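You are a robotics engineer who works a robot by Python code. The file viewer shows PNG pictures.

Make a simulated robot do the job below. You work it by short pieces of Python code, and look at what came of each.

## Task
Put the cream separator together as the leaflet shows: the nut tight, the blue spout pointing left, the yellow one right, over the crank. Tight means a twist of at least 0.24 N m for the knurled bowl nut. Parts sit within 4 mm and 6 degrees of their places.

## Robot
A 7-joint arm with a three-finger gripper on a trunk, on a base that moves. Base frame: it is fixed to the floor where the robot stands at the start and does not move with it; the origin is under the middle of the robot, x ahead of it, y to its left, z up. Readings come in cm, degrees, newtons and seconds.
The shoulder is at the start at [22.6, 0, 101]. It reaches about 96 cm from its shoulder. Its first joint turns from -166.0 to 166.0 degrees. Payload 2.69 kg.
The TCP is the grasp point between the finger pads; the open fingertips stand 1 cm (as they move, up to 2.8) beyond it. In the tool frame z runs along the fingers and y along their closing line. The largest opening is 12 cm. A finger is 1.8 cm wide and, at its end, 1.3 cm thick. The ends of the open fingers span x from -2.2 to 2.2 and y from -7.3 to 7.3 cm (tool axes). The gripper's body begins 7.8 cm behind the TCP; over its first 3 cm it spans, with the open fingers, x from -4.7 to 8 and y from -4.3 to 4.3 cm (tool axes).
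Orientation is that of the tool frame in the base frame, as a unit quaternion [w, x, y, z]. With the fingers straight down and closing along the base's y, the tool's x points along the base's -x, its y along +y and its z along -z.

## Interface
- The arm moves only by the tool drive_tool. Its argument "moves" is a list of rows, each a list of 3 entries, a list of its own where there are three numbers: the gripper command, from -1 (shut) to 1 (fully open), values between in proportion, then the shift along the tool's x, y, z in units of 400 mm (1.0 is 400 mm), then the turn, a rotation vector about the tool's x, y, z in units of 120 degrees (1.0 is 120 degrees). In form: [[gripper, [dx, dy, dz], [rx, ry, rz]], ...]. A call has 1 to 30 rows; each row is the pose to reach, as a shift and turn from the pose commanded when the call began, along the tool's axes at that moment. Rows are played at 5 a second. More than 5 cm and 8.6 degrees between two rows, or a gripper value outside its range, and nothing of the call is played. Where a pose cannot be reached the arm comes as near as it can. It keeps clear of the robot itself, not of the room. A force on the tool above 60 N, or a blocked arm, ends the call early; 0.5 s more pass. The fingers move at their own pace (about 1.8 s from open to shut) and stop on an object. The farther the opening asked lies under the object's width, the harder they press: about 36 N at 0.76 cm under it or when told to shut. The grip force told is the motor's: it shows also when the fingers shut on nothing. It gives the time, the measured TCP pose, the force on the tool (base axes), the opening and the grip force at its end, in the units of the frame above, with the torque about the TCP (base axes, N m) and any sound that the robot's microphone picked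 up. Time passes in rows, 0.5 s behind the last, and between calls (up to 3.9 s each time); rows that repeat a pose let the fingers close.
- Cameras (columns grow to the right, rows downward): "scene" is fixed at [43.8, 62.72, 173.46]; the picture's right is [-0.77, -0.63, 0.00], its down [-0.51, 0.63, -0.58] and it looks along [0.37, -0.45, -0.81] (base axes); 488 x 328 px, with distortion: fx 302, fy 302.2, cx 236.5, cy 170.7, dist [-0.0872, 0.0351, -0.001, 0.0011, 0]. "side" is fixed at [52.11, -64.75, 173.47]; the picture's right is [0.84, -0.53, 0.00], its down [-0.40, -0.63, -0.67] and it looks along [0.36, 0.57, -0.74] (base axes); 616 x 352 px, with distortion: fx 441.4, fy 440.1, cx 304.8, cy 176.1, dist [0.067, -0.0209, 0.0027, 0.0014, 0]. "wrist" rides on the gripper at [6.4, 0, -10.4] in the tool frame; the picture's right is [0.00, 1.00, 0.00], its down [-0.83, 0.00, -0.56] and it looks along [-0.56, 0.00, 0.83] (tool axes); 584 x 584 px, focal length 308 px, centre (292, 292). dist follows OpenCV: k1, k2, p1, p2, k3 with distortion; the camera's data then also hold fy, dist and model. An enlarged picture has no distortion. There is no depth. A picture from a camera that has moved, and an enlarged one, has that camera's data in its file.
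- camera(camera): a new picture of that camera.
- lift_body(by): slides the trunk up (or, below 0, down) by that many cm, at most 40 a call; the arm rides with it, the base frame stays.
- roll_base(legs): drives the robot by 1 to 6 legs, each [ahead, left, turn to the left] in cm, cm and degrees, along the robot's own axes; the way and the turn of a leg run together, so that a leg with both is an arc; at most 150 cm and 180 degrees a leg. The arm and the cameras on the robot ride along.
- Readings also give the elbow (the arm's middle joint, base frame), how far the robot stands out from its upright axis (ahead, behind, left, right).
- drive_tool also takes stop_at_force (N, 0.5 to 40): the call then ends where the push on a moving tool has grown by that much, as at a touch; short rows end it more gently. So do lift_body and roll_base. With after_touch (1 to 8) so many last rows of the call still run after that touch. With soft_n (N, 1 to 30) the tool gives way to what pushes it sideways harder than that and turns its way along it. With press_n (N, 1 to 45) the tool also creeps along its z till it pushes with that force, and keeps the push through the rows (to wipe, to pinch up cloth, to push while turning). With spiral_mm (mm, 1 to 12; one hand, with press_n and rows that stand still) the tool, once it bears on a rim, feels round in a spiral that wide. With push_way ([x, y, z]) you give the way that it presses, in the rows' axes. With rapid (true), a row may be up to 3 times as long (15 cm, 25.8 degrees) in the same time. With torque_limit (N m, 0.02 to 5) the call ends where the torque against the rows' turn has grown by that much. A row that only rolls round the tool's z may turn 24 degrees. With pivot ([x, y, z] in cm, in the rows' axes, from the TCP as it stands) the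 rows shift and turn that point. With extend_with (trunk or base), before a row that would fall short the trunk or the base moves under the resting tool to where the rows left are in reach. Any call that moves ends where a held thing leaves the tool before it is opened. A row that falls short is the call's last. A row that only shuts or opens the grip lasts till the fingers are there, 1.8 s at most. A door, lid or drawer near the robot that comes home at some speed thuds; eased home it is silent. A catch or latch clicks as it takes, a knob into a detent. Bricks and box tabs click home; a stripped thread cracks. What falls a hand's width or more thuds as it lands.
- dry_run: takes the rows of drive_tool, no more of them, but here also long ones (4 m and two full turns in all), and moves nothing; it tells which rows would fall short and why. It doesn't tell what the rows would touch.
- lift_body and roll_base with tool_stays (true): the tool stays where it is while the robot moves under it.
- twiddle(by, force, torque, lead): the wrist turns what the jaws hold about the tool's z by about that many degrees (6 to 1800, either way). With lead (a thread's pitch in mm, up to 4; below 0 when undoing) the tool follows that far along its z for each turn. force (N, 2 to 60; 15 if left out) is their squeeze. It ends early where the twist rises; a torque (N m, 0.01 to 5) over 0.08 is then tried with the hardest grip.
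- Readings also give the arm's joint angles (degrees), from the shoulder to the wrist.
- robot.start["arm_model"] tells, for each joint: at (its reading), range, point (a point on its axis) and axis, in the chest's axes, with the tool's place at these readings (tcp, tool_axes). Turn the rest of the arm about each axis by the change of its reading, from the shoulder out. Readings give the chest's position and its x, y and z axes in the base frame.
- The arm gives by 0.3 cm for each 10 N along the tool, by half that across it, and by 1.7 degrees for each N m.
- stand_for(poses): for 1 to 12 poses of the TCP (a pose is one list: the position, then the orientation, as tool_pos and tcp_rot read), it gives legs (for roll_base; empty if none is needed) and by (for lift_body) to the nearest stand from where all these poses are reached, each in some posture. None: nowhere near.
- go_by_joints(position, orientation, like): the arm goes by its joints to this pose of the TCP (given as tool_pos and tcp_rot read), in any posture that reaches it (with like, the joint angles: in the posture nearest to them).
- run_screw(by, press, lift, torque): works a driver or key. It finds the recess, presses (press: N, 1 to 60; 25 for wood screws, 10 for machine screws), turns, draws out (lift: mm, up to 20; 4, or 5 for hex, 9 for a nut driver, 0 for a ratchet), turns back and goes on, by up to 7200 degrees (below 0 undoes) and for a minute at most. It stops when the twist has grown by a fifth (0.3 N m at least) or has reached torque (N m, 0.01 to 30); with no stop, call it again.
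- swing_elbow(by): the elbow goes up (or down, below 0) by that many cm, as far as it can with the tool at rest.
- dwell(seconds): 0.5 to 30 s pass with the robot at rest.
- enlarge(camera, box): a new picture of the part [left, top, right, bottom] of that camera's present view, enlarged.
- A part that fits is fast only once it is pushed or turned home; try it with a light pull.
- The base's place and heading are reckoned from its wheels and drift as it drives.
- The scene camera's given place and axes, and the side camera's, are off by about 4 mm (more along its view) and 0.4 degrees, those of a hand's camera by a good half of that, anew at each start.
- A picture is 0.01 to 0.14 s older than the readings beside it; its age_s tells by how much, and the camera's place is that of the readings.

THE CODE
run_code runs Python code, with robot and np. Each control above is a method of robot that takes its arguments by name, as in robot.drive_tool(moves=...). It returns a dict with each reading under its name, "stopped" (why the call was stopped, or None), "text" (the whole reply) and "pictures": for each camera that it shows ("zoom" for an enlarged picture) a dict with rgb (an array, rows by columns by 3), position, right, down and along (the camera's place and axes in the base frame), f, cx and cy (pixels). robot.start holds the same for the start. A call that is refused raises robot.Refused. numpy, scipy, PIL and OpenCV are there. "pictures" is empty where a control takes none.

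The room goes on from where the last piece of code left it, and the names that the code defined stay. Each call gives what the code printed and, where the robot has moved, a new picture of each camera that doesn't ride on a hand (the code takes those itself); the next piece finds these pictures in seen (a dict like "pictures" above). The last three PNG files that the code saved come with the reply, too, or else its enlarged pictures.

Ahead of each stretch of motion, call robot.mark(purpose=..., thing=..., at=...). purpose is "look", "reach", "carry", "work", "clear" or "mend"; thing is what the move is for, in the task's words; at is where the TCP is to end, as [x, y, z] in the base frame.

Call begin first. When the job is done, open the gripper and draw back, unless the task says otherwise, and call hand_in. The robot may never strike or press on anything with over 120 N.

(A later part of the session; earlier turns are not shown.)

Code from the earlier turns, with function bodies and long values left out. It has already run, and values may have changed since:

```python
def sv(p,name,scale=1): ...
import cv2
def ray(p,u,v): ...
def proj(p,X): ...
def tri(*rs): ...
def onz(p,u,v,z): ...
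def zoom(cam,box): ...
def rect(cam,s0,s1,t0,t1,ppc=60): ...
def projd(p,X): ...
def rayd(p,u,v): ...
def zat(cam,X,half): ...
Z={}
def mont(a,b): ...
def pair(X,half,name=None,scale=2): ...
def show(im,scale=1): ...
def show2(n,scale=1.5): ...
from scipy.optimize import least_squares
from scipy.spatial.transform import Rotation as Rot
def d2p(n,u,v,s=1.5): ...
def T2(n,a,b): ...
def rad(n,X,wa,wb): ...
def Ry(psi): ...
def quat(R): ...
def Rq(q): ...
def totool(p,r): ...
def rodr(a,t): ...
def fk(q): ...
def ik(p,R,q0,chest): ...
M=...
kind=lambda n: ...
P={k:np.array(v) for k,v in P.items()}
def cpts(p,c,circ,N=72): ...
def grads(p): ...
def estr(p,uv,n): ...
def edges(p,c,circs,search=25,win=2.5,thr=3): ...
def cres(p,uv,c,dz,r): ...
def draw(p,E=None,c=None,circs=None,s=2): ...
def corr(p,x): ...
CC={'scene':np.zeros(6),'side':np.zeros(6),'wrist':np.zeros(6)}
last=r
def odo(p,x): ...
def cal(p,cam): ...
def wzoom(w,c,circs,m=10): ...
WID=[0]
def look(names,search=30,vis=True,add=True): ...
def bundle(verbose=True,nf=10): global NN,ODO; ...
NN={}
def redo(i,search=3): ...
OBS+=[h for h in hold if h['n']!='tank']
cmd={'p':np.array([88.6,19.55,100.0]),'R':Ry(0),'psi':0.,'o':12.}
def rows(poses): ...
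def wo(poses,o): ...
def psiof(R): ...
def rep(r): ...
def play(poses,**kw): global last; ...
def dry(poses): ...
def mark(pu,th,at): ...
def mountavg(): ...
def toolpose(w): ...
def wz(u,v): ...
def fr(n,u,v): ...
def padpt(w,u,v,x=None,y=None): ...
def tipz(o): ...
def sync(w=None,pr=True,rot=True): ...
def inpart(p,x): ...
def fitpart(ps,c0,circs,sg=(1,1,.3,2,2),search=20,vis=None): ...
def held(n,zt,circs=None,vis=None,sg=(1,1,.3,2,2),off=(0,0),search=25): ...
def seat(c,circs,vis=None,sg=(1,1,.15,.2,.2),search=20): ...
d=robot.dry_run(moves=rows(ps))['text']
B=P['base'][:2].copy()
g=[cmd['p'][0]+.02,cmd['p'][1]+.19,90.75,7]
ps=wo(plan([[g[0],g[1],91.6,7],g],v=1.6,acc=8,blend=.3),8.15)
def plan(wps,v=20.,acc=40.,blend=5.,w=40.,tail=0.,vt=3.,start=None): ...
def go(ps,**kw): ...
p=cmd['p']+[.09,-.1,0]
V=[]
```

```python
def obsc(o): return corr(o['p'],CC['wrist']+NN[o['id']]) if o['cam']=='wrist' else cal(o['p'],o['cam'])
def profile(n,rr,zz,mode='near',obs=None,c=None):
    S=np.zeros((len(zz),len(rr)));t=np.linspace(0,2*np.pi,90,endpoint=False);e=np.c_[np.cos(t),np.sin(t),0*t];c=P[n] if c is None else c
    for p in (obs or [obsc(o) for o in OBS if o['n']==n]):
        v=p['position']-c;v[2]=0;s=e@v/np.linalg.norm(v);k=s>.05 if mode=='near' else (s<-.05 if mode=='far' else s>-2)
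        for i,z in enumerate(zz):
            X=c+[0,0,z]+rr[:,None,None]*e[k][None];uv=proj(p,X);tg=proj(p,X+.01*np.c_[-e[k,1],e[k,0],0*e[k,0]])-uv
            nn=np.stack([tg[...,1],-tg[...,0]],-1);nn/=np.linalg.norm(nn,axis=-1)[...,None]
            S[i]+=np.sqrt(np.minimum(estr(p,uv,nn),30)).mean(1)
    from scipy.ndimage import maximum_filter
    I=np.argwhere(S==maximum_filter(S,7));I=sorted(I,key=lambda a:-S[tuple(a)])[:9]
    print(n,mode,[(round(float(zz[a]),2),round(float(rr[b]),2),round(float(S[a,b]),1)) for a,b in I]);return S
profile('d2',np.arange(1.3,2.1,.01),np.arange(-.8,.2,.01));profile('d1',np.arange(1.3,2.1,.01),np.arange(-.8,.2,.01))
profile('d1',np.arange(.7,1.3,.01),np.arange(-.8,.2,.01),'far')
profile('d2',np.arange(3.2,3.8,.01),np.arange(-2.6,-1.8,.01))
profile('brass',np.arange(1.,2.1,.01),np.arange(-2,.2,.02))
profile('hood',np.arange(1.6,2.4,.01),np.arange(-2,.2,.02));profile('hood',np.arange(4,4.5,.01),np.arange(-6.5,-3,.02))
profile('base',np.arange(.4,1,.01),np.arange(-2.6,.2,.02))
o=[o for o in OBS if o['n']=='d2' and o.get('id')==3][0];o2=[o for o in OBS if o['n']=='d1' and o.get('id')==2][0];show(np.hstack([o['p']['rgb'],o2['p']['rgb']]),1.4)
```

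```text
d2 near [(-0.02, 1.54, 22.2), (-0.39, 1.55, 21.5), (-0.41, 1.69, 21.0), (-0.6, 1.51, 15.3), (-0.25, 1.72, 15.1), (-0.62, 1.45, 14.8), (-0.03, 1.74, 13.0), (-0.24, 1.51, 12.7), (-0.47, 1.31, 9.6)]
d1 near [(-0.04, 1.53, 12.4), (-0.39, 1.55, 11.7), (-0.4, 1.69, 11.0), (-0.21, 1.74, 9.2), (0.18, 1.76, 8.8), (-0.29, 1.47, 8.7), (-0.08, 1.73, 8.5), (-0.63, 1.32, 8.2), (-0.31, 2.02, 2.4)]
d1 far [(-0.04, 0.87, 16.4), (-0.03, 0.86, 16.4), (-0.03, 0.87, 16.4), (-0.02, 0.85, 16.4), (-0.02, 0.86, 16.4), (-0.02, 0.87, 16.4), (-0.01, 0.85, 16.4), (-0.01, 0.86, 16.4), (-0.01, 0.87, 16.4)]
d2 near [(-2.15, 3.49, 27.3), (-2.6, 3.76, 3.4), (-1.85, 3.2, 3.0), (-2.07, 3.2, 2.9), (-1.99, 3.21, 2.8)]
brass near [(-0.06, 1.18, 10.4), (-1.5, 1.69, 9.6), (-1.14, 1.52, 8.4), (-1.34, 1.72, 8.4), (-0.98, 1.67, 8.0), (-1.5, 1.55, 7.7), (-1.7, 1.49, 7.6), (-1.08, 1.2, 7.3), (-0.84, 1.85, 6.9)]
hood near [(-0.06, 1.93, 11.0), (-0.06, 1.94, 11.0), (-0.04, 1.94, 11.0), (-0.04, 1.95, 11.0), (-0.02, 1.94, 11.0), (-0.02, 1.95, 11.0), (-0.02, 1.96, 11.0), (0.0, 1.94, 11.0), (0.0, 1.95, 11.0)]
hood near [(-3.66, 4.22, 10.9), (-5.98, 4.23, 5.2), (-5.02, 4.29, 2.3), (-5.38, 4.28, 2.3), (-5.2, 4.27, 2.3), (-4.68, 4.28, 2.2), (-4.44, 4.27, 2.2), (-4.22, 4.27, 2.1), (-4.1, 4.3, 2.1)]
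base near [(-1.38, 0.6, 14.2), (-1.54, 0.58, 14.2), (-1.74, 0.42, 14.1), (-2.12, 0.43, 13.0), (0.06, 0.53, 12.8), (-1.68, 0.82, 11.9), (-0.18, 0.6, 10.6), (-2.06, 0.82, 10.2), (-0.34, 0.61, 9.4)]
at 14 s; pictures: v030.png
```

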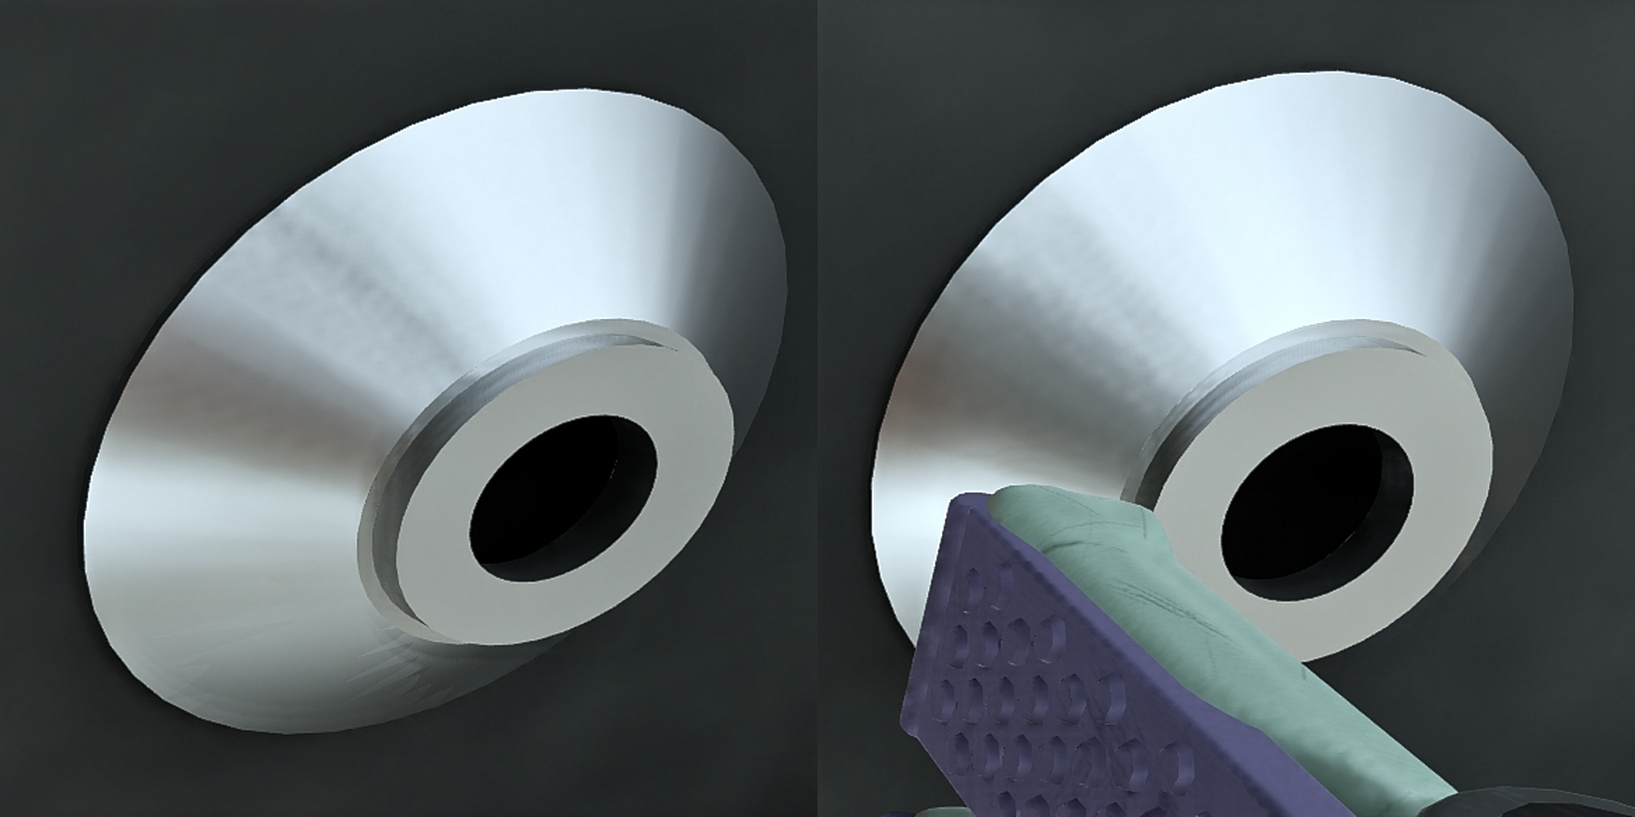

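```python
def loc(n,vis=None,c=None,circs=None):
    c=P[n] if c is None else c
    w=robot.camera(camera='wrist')['pictures']['wrist'];tp,tR=toolpose(w)
    x=seat(c,circs or M[kind(n)],vis,sg=(1,1,.5,.15,.15));R=Rot.from_rotvec(np.radians([x[3],x[4],0])).as_matrix()
    a=R.T@(tp-x[:3])+c;print('  tool by sight',a,'minus cmd',a-cmd['p']);return a
a=loc('base');cmd['p']=a
p=cmd['p'];D=P['d2']
ps=wo(plan([[p[0],p[1],101.5,7],[D[0],D[1]-6,99,7],[D[0],D[1],90,7],[D[0],D[1],82.6,7]],blend=[2.5,6,4],tail=.8),4.2)
mark('reach','disc',[D[0],D[1],80.7]);go(ps)
a=loc('d2');w=robot.camera(camera='wrist')['pictures']['wrist'];tp,tR=toolpose(w)
za=zoom('wrist',[190,200,290,300]);zb=zoom('wrist',[290,195,400,305])
show(np.hstack([za['rgb'],zb['rgb']]),1.4)
Z['g']=pair(cmd['p']+[0,0,-2.5],5);show2('g')
```

```text
seen [89.58  2.77 95.95 -0.04  0.09] d [ 0.03 -0.03 -0.2 ] (0.005, 304)
  tool by sight [89.71  2.88 93.  ] minus cmd [-0.01  0.11 -0.01]
t 16.9 pos [88.57, 23.84, 82.4] err [-0.18  0.22 -0.2 ] rot err [-0.1  -0.24  0.11] F [0.2, 0.3, 0.3] T [0.02, 0.01, 0.01] open 4.26 0.0 q [  5 102 -91 111 -80  85 -82] chest [49.34, -12.06, 101.05]
  >> None ["joints allow a turn about the tool's z of: [260.0, -90.0]"]
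numpy/_core/fromnumeric.py:3860: RuntimeWarning: Mean of empty slice.
  return _methods._mean(a, axis=axis, dtype=dtype,
numpy/_core/_methods.py:144: RuntimeWarning: invalid value encountered in scalar divide
  ret = ret.dtype.type(ret / rcount)
 seen [88.75 23.62 78.45  0.    0.  ] d [0. 0. 0.] (nan, 0)
  tool by sight [88.83 23.64 82.27] minus cmd [ 0.08  0.02 -0.33]
at 17 s; pictures: scene, side, v031.png, v032.png
```

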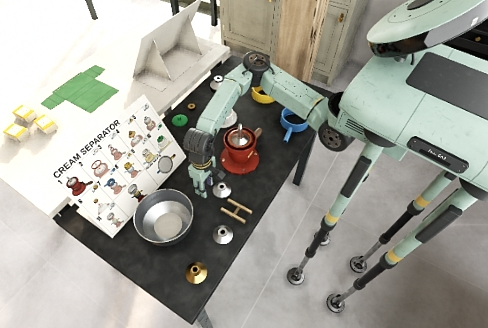

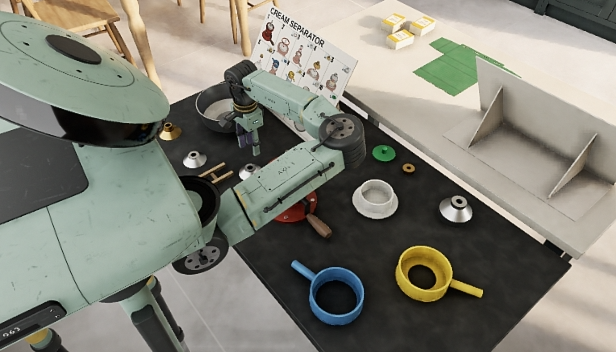

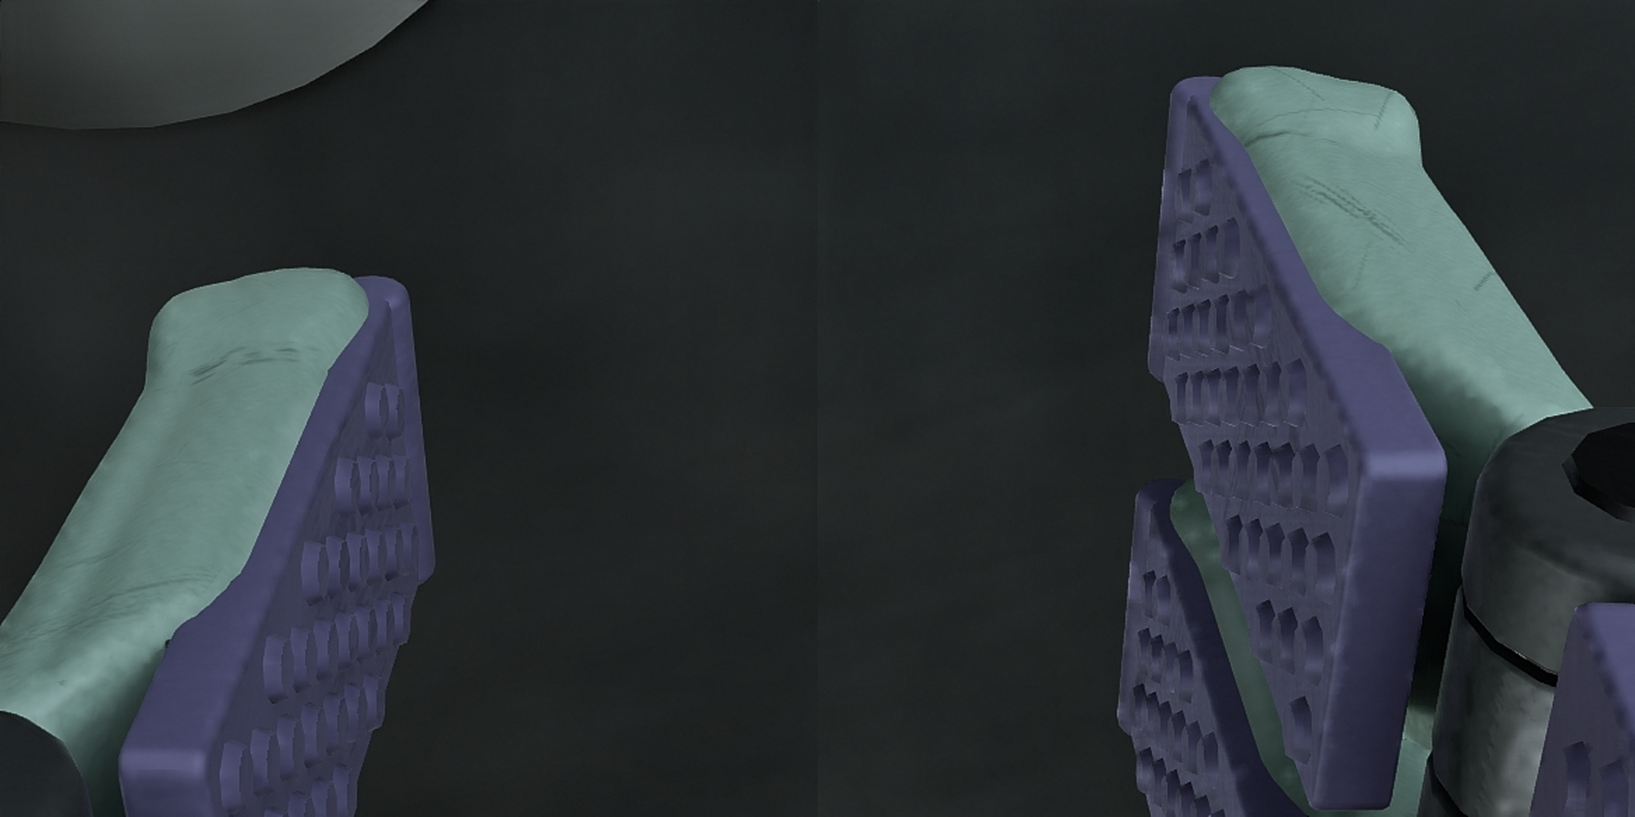

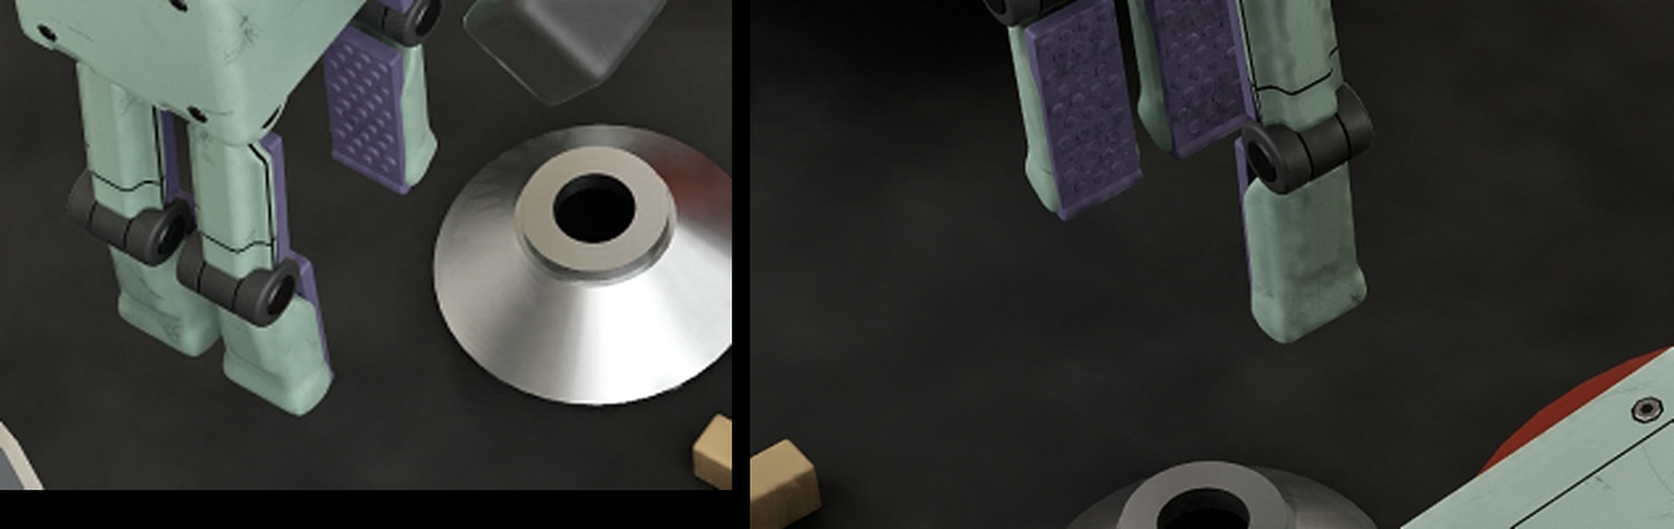

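```python
print(last['text']);print(np.array(ps))
show(w,1.5)
X,e=tri(fr('g',594,208),fr('g',1204,516));print(X,e)
def fixfit(c,circs,cams=('scene','side'),vis=None,h=None,sg=(1,1,.3,2,2),search=15,dz=-1):
    h=h or max(5,max(ci[1] for ci in circs)*1.2)
    return fitpart([cal(zat(cam,np.array(c[:3])+[.4,.6,dz],h),cam) for cam in cams],c,circs,sg,search,vis)
V=[];x,q=fixfit(X,M['disc'],vis=V);print(x,q);d2new=x[:3]
for n in ['d1','d3','brass','hood','nut','float','white','blue','yellow','tank']:
    for cam in('scene','side'):
        x,q=fixfit(P[n],M[kind(n)],(cam,),sg=(1,1,.02,.1,.1));print(n,cam,x[:3]-P[n],q)
for lab,a,b in [('f1 near',(1173,86),(1063,220)),('f1 far',(1149,368),(1143,178)),('f2 near',(1138,489),(1179,158)),('thumb near',(406,286),(405,194)),('thumb far',(434,572),(333,155))]:
    X,e=tri(wz(*a),fr('g',*b));print(lab,X,tR.T@(X-tp),round(e[0],3))
```

```text
time: 16.9
tool_pos: [88.57, 23.84, 82.4]
tcp_rot: [0.002, -0.062, 0.998, -0.001]
wrist_force: [0.2, 0.3, 0.3]
ft_torque: [0.02, 0.01, 0.01]
opening: 4.26
finger_force: 0.0
joint angles: [5.1, 101.6, -90.7, 111.1, -79.6, 85.3, -81.7]
elbow: [94.79, -11.7, 108.15]
joints allow a turn about the tool's z of: [260.0, -90.0]
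trunk travel left (down, up): [-58.7, 2.6]
robot x, y, heading: [36.52, -11.73, -0.1]
stands out: [64.6, 30.6, 40.4, 30.6]
chest position: [49.34, -12.06, 101.05]
chest axes: [[1.0, -0.0017, -0.0001], [0.0017, 1.0, 0.0], [0.0001, 0.0, 1.0]]
[[ 89.71   2.88  93.85   7.     4.2 ]
 [ 89.71   2.88  96.22   7.     4.2 ]
 [ 89.7    3.    99.92   7.     4.2 ]
 [ 89.49   6.3  100.92   7.     4.2 ]
 [ 89.24  10.15 100.27   7.     4.2 ]
 [ 89.    13.96  99.45   7.     4.2 ]
 [ 88.82  17.46  97.74   7.     4.2 ]
 [ 88.75  20.24  95.02   7.     4.2 ]
 [ 88.75  22.32  91.71   7.     4.2 ]
 [ 88.75  23.44  88.19   7.     4.2 ]
 [ 88.75  23.62  85.47   7.     4.2 ]
 [ 88.75  23.62  83.82   7.     4.2 ]
 [ 88.75  23.62  83.1    7.     4.2 ]
 [ 88.75  23.62  82.6    7.     4.2 ]]
[85.52 18.43 78.45] [np.float64(0.012121613919389793), np.float64(0.012121613919367278)]
[85.57 18.4  78.36 -0.08  0.32] (0.006, 244)
d1 scene [ 0.01 -0.02 -0.  ] (0.005, 169)
d1 side [0.01 0.01 0.  ] (0.003, 174)
d3 scene [ 0.39 -0.33  0.  ] (0.018, 42)
d3 side [-0.65 -0.41 -0.  ] (0.032, 26)
brass scene [ 0.   -0.01 -0.  ] (0.004, 169)
brass side [ 0. -0.  0.] (0.001, 177)
hood scene [-0.01 -0.    0.  ] (0.008, 159)
hood side [-0.01 -0.02  0.  ] (0.006, 178)
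nut scene [ 0. -0. -0.] (0.003, 107)
nut side [0.01 0.   0.  ] (0.004, 107)
float scene [-0.    0.01  0.  ] (0.007, 133)
float side [ 0.  0. -0.] (0.005, 132)
white scene [ 0.01  0.01 -0.  ] (0.007, 67)
white side [-0.01 -0.    0.01] (0.006, 173)
blue scene [-0. -0. -0.] (0.007, 79)
blue side [ 0.  0. -0.] (0.006, 140)
yellow scene [0. 0. 0.] (0.011, 56)
yellow side [-0.01  0.01  0.  ] (0.006, 142)
tank scene [ 0.01  0.   -0.  ] (0.01, 129)
tank side [-0.23 -0.29 -0.  ] (0.07, 73)
f1 near [86.34 25.45 79.92] [2.26 2.09 2.36] 0.059
f1 far [88.11 25.67 79.9 ] [0.47 2.09 2.38] 0.013
f2 near [88.93 25.77 79.92] [-0.36  2.09  2.36] 0.004
thumb near [87.97 21.48 80.33] [ 1.13 -2.05  1.94] 0.044
thumb far [89.73 21.69 80.29] [-0.65 -2.06  1.99] 0.007
at 17 s; pictures: v033.png
```

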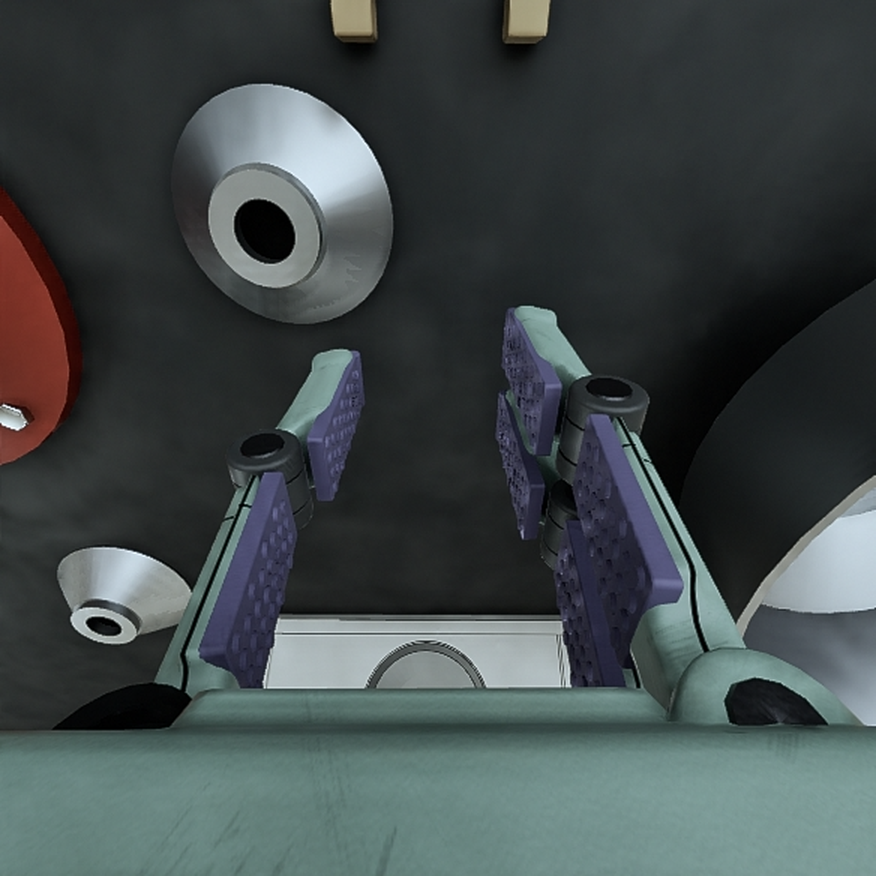

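```python
kind=lambda n:'disc' if n[0]=='d' and n[1].isdigit() else n.rstrip('_')
def remeasure(n,c,cams=('scene','side')):
    P[n]=np.array(c[:3],float)
    for cam in cams:
        p=zat(cam,P[n]+[.4,.6,-1],max(5,max(ci[1] for ci in M[kind(n)])*1.2));OBS.append(dict(n=n,cam=cam,p=p,E=edges(cal(p,cam),P[n],M[kind(n)],8,2)))
remeasure('d2b',[85.53,18.43,78.45])
w=look(['d2b','d3'],30);bundle(False);redo(WID[0],0);bundle()
nn=NN[WID[0]]
wc=corr(w,nn);tp,tR=toolpose(wc);print('tool',tp,tp-cmd['p'],np.degrees(Rot.from_matrix(tR@cmd['R'].T).as_rotvec()))
def wz(u,v):
    u=(u+.5)/1.4-.5;v=(v+.5)/1.4-.5
    return ray(corr(za,CC['wrist']+nn),u,v) if u<584 else ray(corr(zb,CC['wrist']+nn),u-584,v)
for lab,a,b in [('f1 near',(1173,86),(1063,220)),('f1 far',(1149,368),(1143,178)),('f2 near',(1138,489),(1179,158)),('thumb near',(406,286),(405,194)),('thumb far',(434,572),(333,155))]:
    X,e=tri(wz(*a),fr('g',*b));print(lab,X,tR.T@(X-tp),round(e[0],3))
```

```text
{'scene': array([ 0.18, -0.07,  0.25, -0.11,  0.19,  0.09]), 'side': array([-0.05, -0.23, -0.13, -0.23,  0.01, -0.11]), 'wrist': array([ 0.02, -0.01,  0.16, -0.22,  0.12,  0.1 ])} odo [-0.36 -0.63  0.08] sd wrist [0.14 0.14 0.22 0.06 0.09 0.11]
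base [89.56  2.8  96.14] [0.19 0.15 0.2 ] 
blue [ 83.6  -28.66  80.87]  
brass [71.56 47.49 79.53]  
d1 [73.47 32.02 78.43]  
d2 [88.77 23.63 78.44]  
d2b [85.56 18.4  78.35]  
d3 [105.62   8.76  78.46]  
float [123.74   3.1   78.96]  
hood [125.12 -25.05  82.19]  
nut [125.36  -6.21  77.77]  
ring [75.54 22.16 77.75]  
tank [90.25 41.79 85.35]  
white [109.74 -10.29  80.68]  
yellow [104.47 -34.96  81.28]  
[('base', 3, 0.006, 260), ('d2', 3, 0.003, 169), ('nut', 3, 0.004, 108), ('float', 3, 0.005, 138), ('d2b', 4, 0.005, 148), ('d3', 4, 0.004, 170)]
1 [-0.01  0.02 -0.    0.03  0.02  0.04]
2 [ 0.02  0.03 -0.01 -0.03  0.04 -0.04]
3 [-0.02 -0.04  0.07 -0.01  0.08 -0.04]
4 [ 0.01 -0.02 -0.06 -0.07 -0.1   0.07]
tool [88.8  23.64 82.32] [ 0.05  0.02 -0.28] [-0.06 -0.2   0.01]
f1 near [86.35 25.45 79.91] [2.22 2.1  2.41] 0.05
f1 far [88.13 25.67 79.89] [0.43 2.11 2.43] 0.008
f2 near [88.95 25.77 79.91] [-0.4   2.1   2.41] 0.001
thumb near [88.02 21.45 80.24] [ 1.05 -2.07  2.09] 0.036
thumb far [89.8  21.66 80.2 ] [-0.74 -2.08  2.13] 0.009
at 17 s; pictures: v034.png
```

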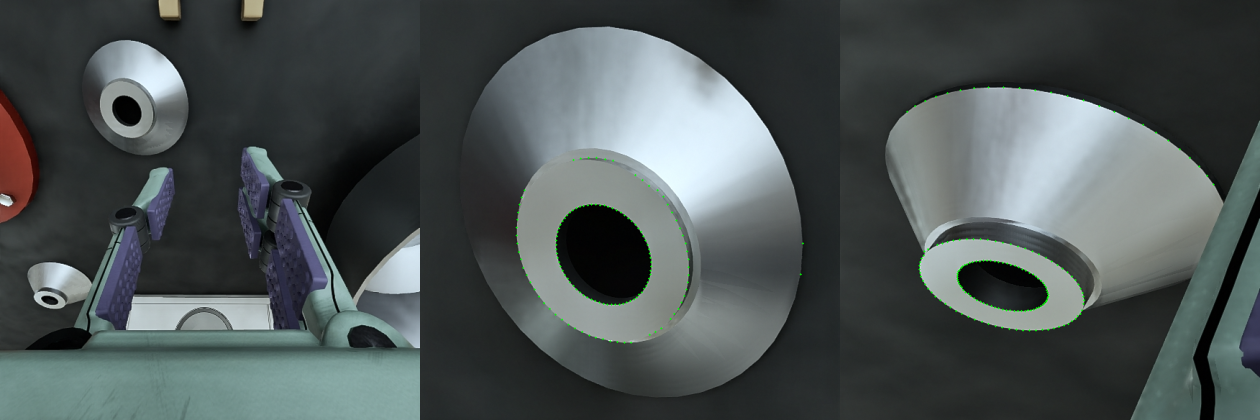

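```python
c=np.array([85.55,18.42,78.44]);V=[]
for cam in('scene','side'):
    print(cam,fixfit(c,M['disc'],(cam,),vis=V,sg=(1,1,.005,2,2)))
x=seat(c,M['disc'],V,sg=(1,1,.5,2,2));x=seat(P['d3'],M['disc'],None,sg=(1,1,.5,2,2))
show(np.hstack(V),.78)
print([o['p']['age_s'] for o in OBS[-4:]])
```

```text
scene (array([85.55, 18.44, 78.44,  0.  ,  0.46]), (0.004, 169))
side (array([85.45, 18.32, 78.44, -0.17, -0.06]), (0.005, 147))
 seen [85.58 18.42 78.35 -0.19 -0.06] d [ 0.03  0.   -0.09] (0.004, 146)
 seen [105.73   8.77  78.35  -0.16  -0.04] d [ 0.11  0.01 -0.12] (0.002, 170)
[0.055, 0.024, 0.051, 0.051]
at 17 s; pictures: v035.png
```

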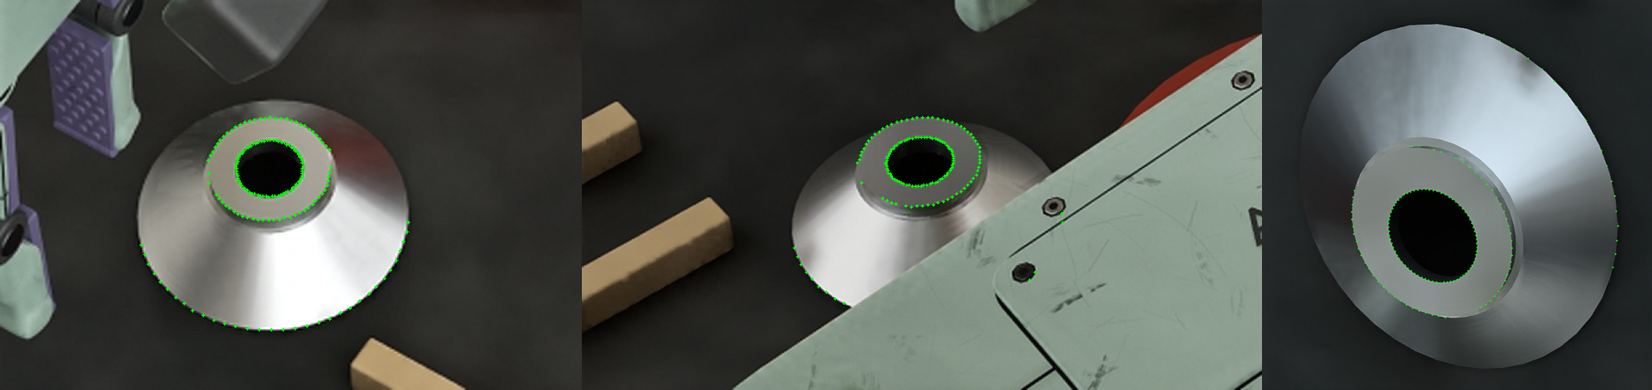

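```python
OBS=[o for o in OBS if o['n']!='d2b' and o.get('id')!=4]
r=robot.dwell(seconds=1.0);last=r;rep(r)
V=[]
for cam in('scene','side'):
    print(cam,fixfit(c,M['disc'],(cam,),vis=V,sg=(3,3,.005,2,2),search=80,h=6))
x=seat(c,M['disc'],V,sg=(3,3,.5,2,2),search=120)
show(np.hstack(V),.78)
```

```text
t 18.0 pos [88.58, 23.84, 82.45] err [-0.17  0.22 -0.15] rot err [ 0.01 -0.11  0.11] F [0.5, 0.1, -0.3] T [0.0, -0.02, -0.02] open 4.26 0.2 q [  5 102 -91 111 -80  85 -82] chest [49.33, -12.06, 101.06]
  >> None ['mean force: [-0.28, -0.21, 0.13]']
scene (array([85.45, 18.28, 78.44,  0.15,  0.41]), (0.005, 172))
side (array([85.44, 18.32, 78.44, -0.15, -0.14]), (0.004, 153))
 seen [85.53 18.32 78.33 -0.17 -0.13] d [-0.02 -0.1  -0.11] (0.003, 140)
at 18 s; pictures: scene, side, v036.png
```

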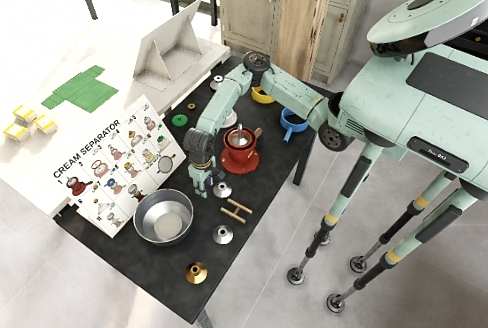

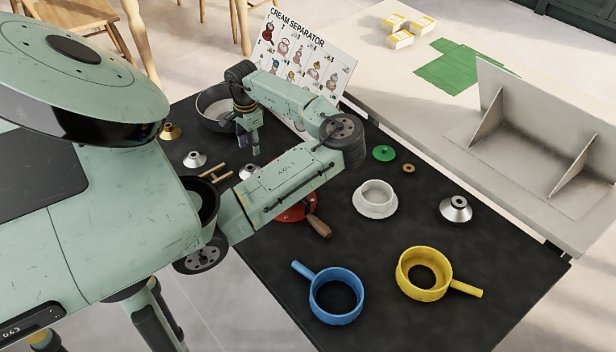

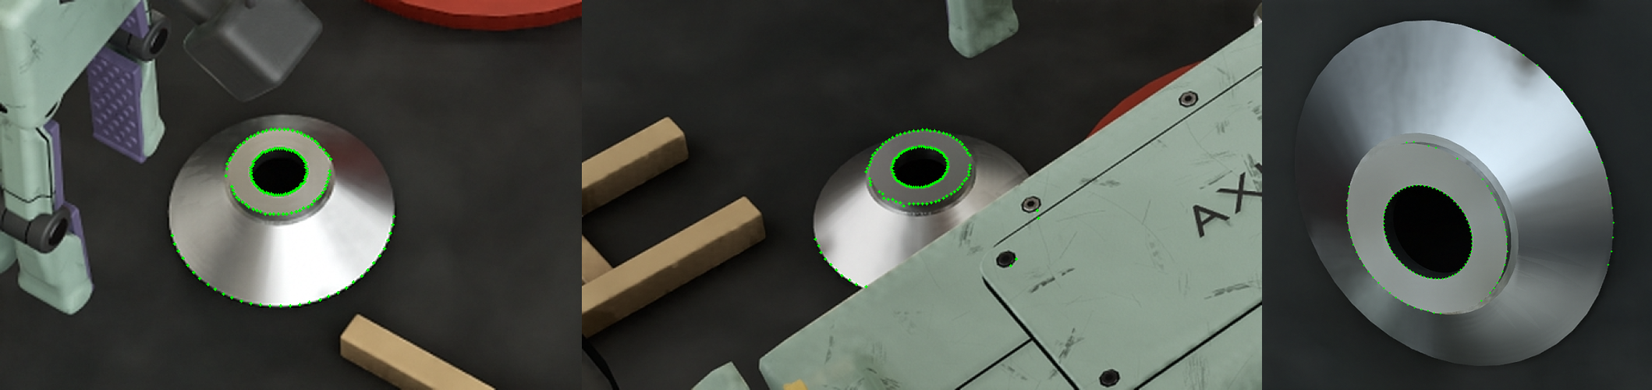

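```python
remeasure('d2b',[85.45,18.3,78.44])
w=look(['d2b','d3'],30,vis=False);bundle(False);redo(WID[0],0);bundle(False);print(P['d2b'],P['d3'],P['base'],CC['wrist'])
nn=NN[WID[0]];print(nn)
wc=corr(w,nn);tp,tR=toolpose(wc);print('tool',tp,tp-cmd['p'],np.degrees(Rot.from_matrix(tR@cmd['R'].T).as_rotvec()))
za=zoom('wrist',[190,200,290,300]);zb=zoom('wrist',[290,195,400,305])
show(np.hstack([za['rgb'],zb['rgb']]),1.4)
Z['g']=pair(cmd['p']+[0,0,-2.5],5);show2('g')
for lab,a,b in [('f1 near',(1173,86),(1063,220)),('f1 far',(1149,368),(1143,178)),('f2 near',(1138,489),(1179,158)),('thumb near',(406,286),(405,194)),('thumb far',(434,572),(333,155))]:
    X,e=tri(wz(*a),fr('g',*b));print(lab,X,tR.T@(X-tp),round(e[0],3))
```

```text
[85.46 18.31 78.38] [105.66   8.75  78.4 ] [89.58  2.8  96.1 ] [ 0.03 -0.02  0.18 -0.19  0.13  0.11]
[-0.   -0.02 -0.11 -0.01 -0.03  0.  ]
tool [88.77 23.63 82.4 ] [ 0.02  0.02 -0.2 ] [-0.01 -0.15  0.09]
f1 near [86.37 25.48 79.84] [2.17 2.13 2.55] 0.038
f1 far [88.16 25.71 79.81] [0.36 2.14 2.58] 0.004
f2 near [88.98 25.81 79.84] [-0.47  2.13  2.56] 0.0
thumb near [88.09 21.43 80.09] [ 0.96 -2.1   2.31] 0.031
thumb far [89.86 21.65 80.08] [-0.83 -2.1   2.32] 0.013
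at 18 s; pictures: v037.png, v038.png
```

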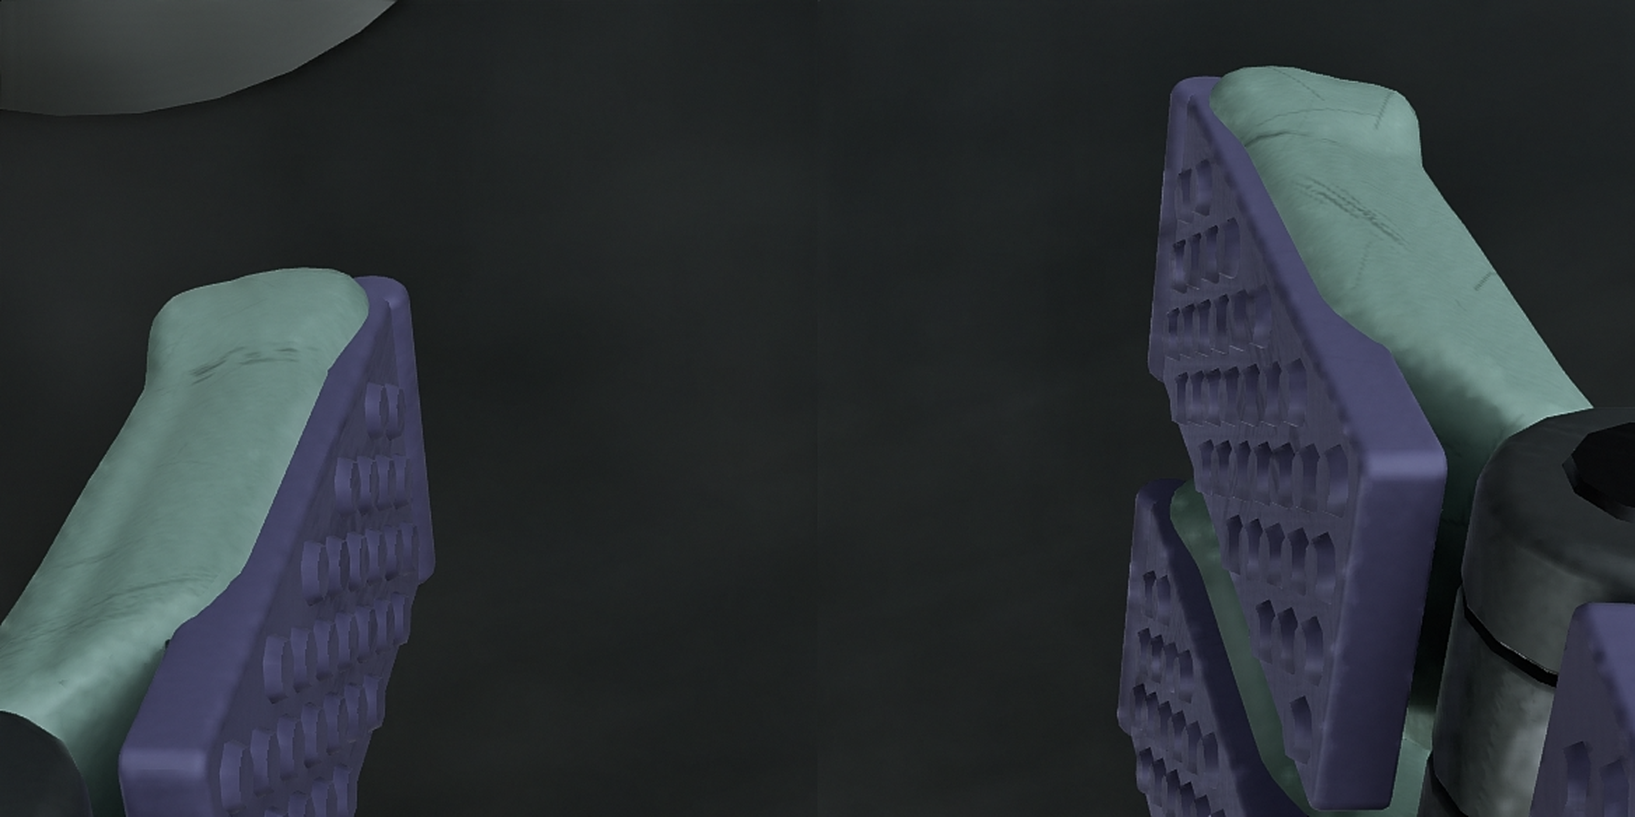

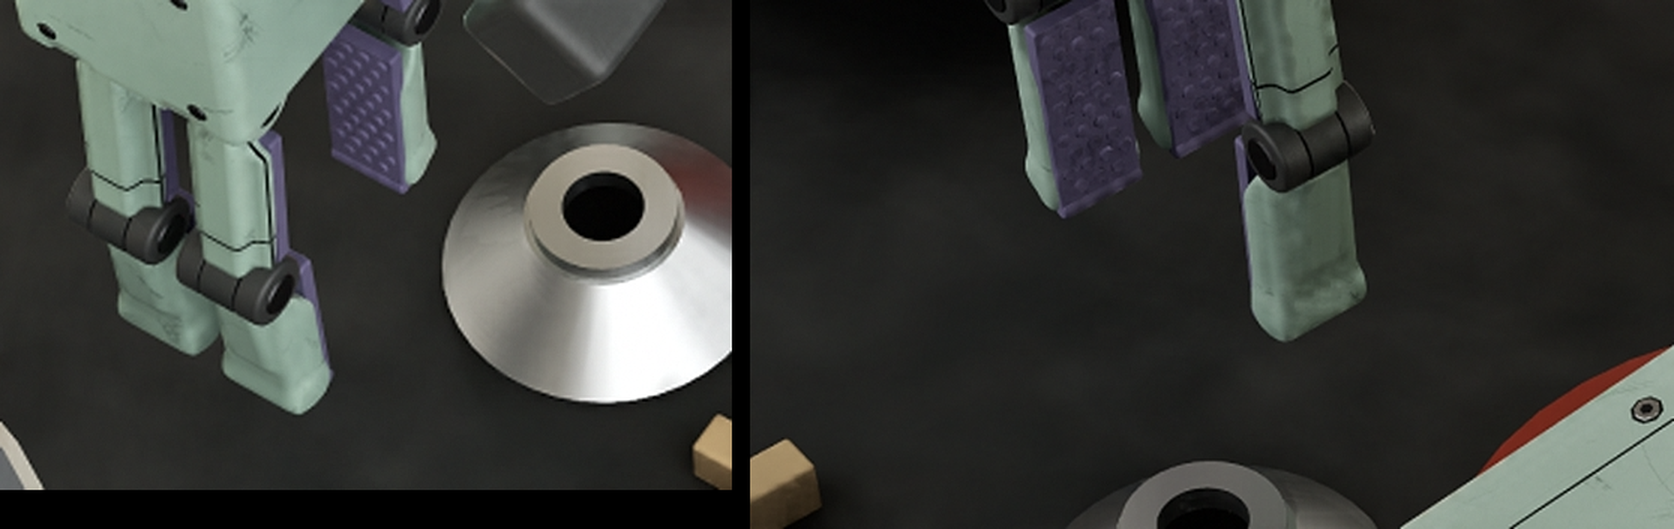

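```python
cmd['p']=tp.copy();D=P['d2b']
g=[D[0],D[1],D[2]+2.28,7]
mark('reach','disc',g);go(wo(plan([[D[0],D[1],82.3,7],g],v=10,acc=25,blend=1,tail=1),4.0))
V=[];a=loc('d2b',V);show(V[0],1.6)
```

```text
t 19.8 pos [85.38, 18.33, 80.66] err [-0.08  0.02  0.  ] rot err [ 0.01 -0.11  0.11] F [-0.4, -0.1, -0.3] T [0.01, -0.02, -0.01] open 3.9 0.1 q [ 13 101 -91 124 -81  83 -76] chest [49.33, -12.06, 101.06]
  >> None ["joints allow a turn about the tool's z of: [250.0, -90.0]"]
 seen [85.44 18.27 78.31 -0.01 -0.01] d [-0.02 -0.05 -0.06] (0.003, 161)
  tool by sight [85.45 18.19 80.72] minus cmd [-0.01 -0.13  0.06]
at 20 s; pictures: scene, side, v039.png
```

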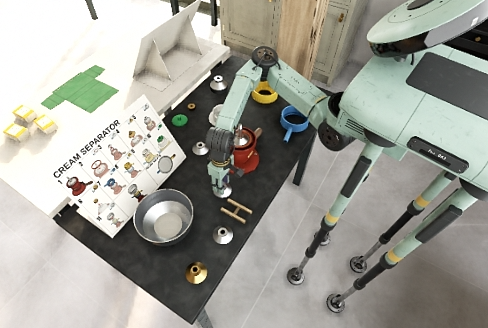

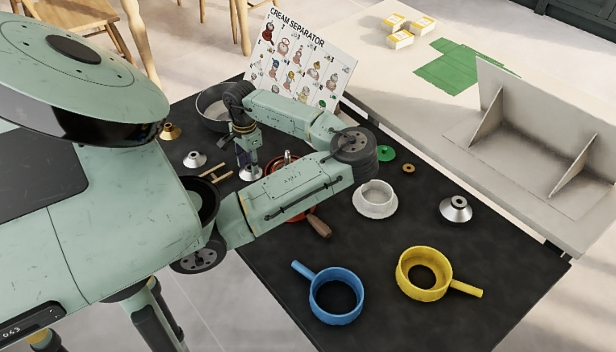

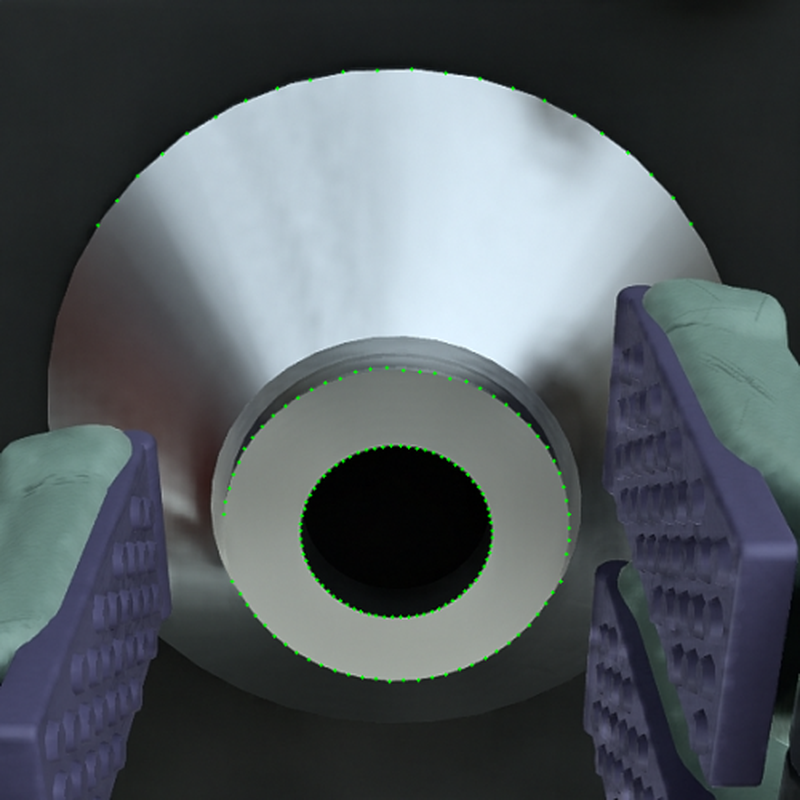

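```python
cmd['p']=a;g=[a[0],a[1]+.06,a[2]-.04,7]
go([g+[2.7]]*2)
V=[];x=held('d2b',2.3,vis=V);show(V[0],1.6)
Z['g']=pair(cmd['p']+[.4,.6,-2.5],4);show2('g')
```

```text
t 20.8 pos [85.55, 18.53, 80.73] err [0.1  0.28 0.05] rot err [ 0.01 -0.11  0.11] F [1.1, 1.2, -0.8] T [0.0, 0.01, -0.01] open 2.96 10.3 q [ 12 101 -91 124 -81  83 -77] chest [49.33, -12.06, 101.05]
  >> None ["joints allow a turn about the tool's z of: [250.0, -90.0]"]
 held d2b [85.53 18.17 78.43 -0.16 -0.13] in tool [-0.02 -0.01  2.33] (0.003, 161)
at 21 s; pictures: scene, side, v040.png, v041.png
```

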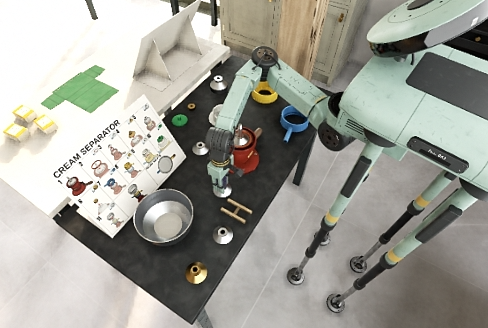

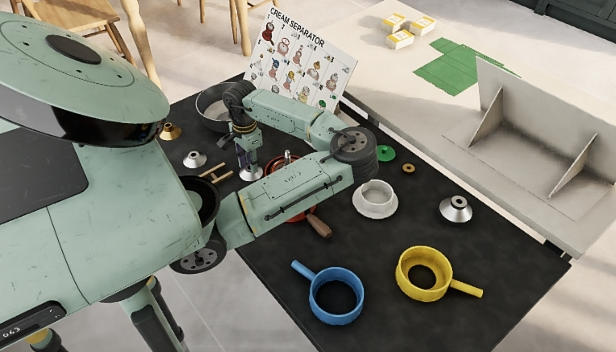

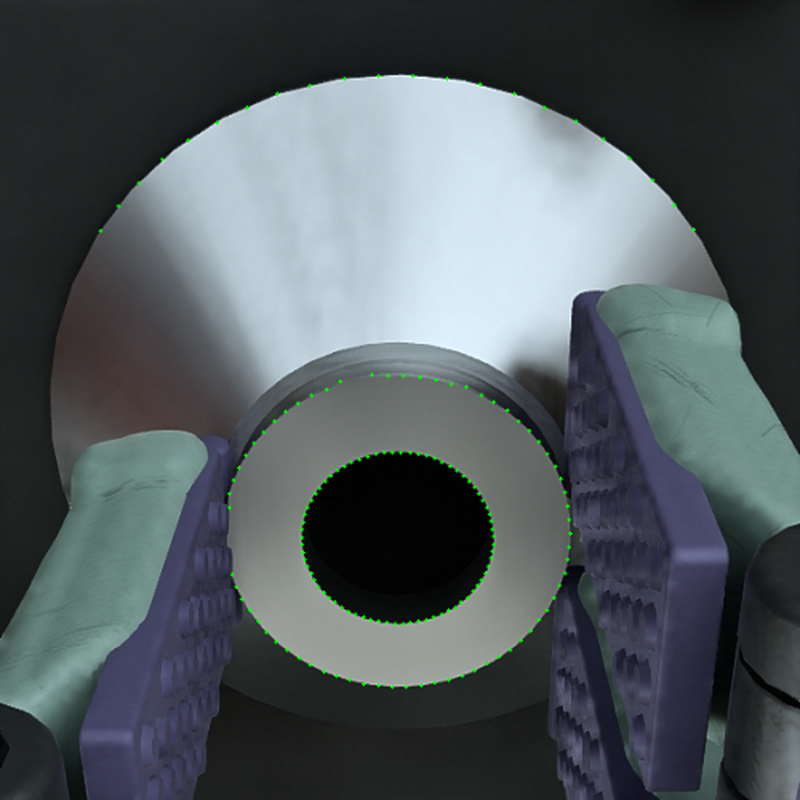

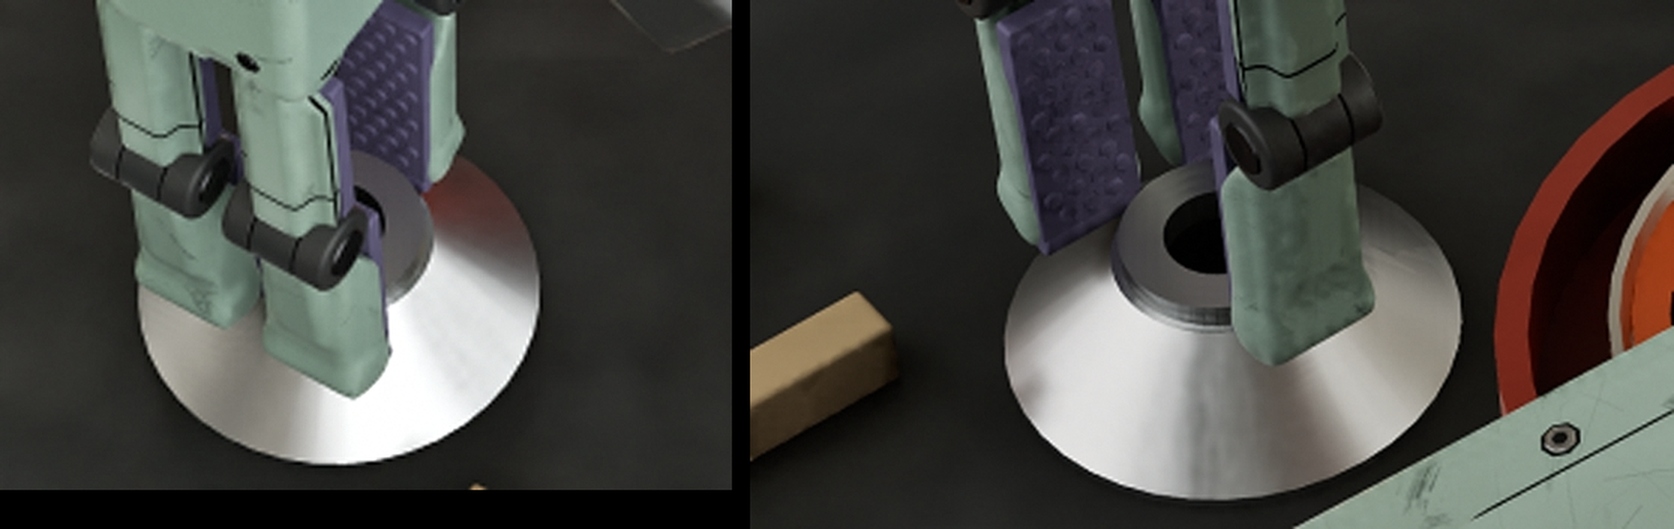

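```python
B=P['base'][:2].copy();ZT=P['base'][2];p=cmd['p']
ps=wo(plan([[p[0],p[1],87,7],[p[0]+1.5,p[1]-5.5,102.5,7],[*B,102.8,7],[*B,99.6,7]],blend=[4,5,1.6],tail=1.5),2.7)
mark('carry','disc',[*B,93]);go(ps)
RIM=[M['base'][1],M['base'][3],(M['base'][2][0],M['base'][2][1],'all'),(-7.37,4.25,'all')]
V=[];x=held('d2b',2.33,vis=V);a=loc('base',V,circs=RIM)
xf,q=fixfit(x[:3],M['disc'],vis=V);print(xf,q,xf[:2]-B)
show(np.hstack(V[:2]));show(np.hstack(V[2:]))
```

```text
t 24.0 pos [89.36, 3.0, 99.83] err [-0.22  0.2   0.23] rot err [ 0.01 -0.11  0.11] F [0.3, 0.4, -0.7] T [0.03, -0.01, -0.02] open 2.96 10.0 q [ 41 108 -61 124 -58 102 -96] chest [49.2, -12.16, 100.91]
  >> None ["joints allow a turn about the tool's z of: [270.0, -80.0]"]
 held d2b [89.46  2.78 97.4  -0.26  0.  ] in tool [-0.02 -0.01  2.32] (0.006, 159)
 seen [89.46  2.71 96.09 -0.05  0.01] d [-0.13 -0.09 -0.01] (0.007, 188)
  tool by sight [89.56  2.88 99.73] minus cmd [-0.02  0.08  0.13]
[89.57  2.85 97.4  -0.38 -0.24] (0.012, 201) [-0.01  0.05]
at 24 s; pictures: scene, side, v042.png, v043.png
```

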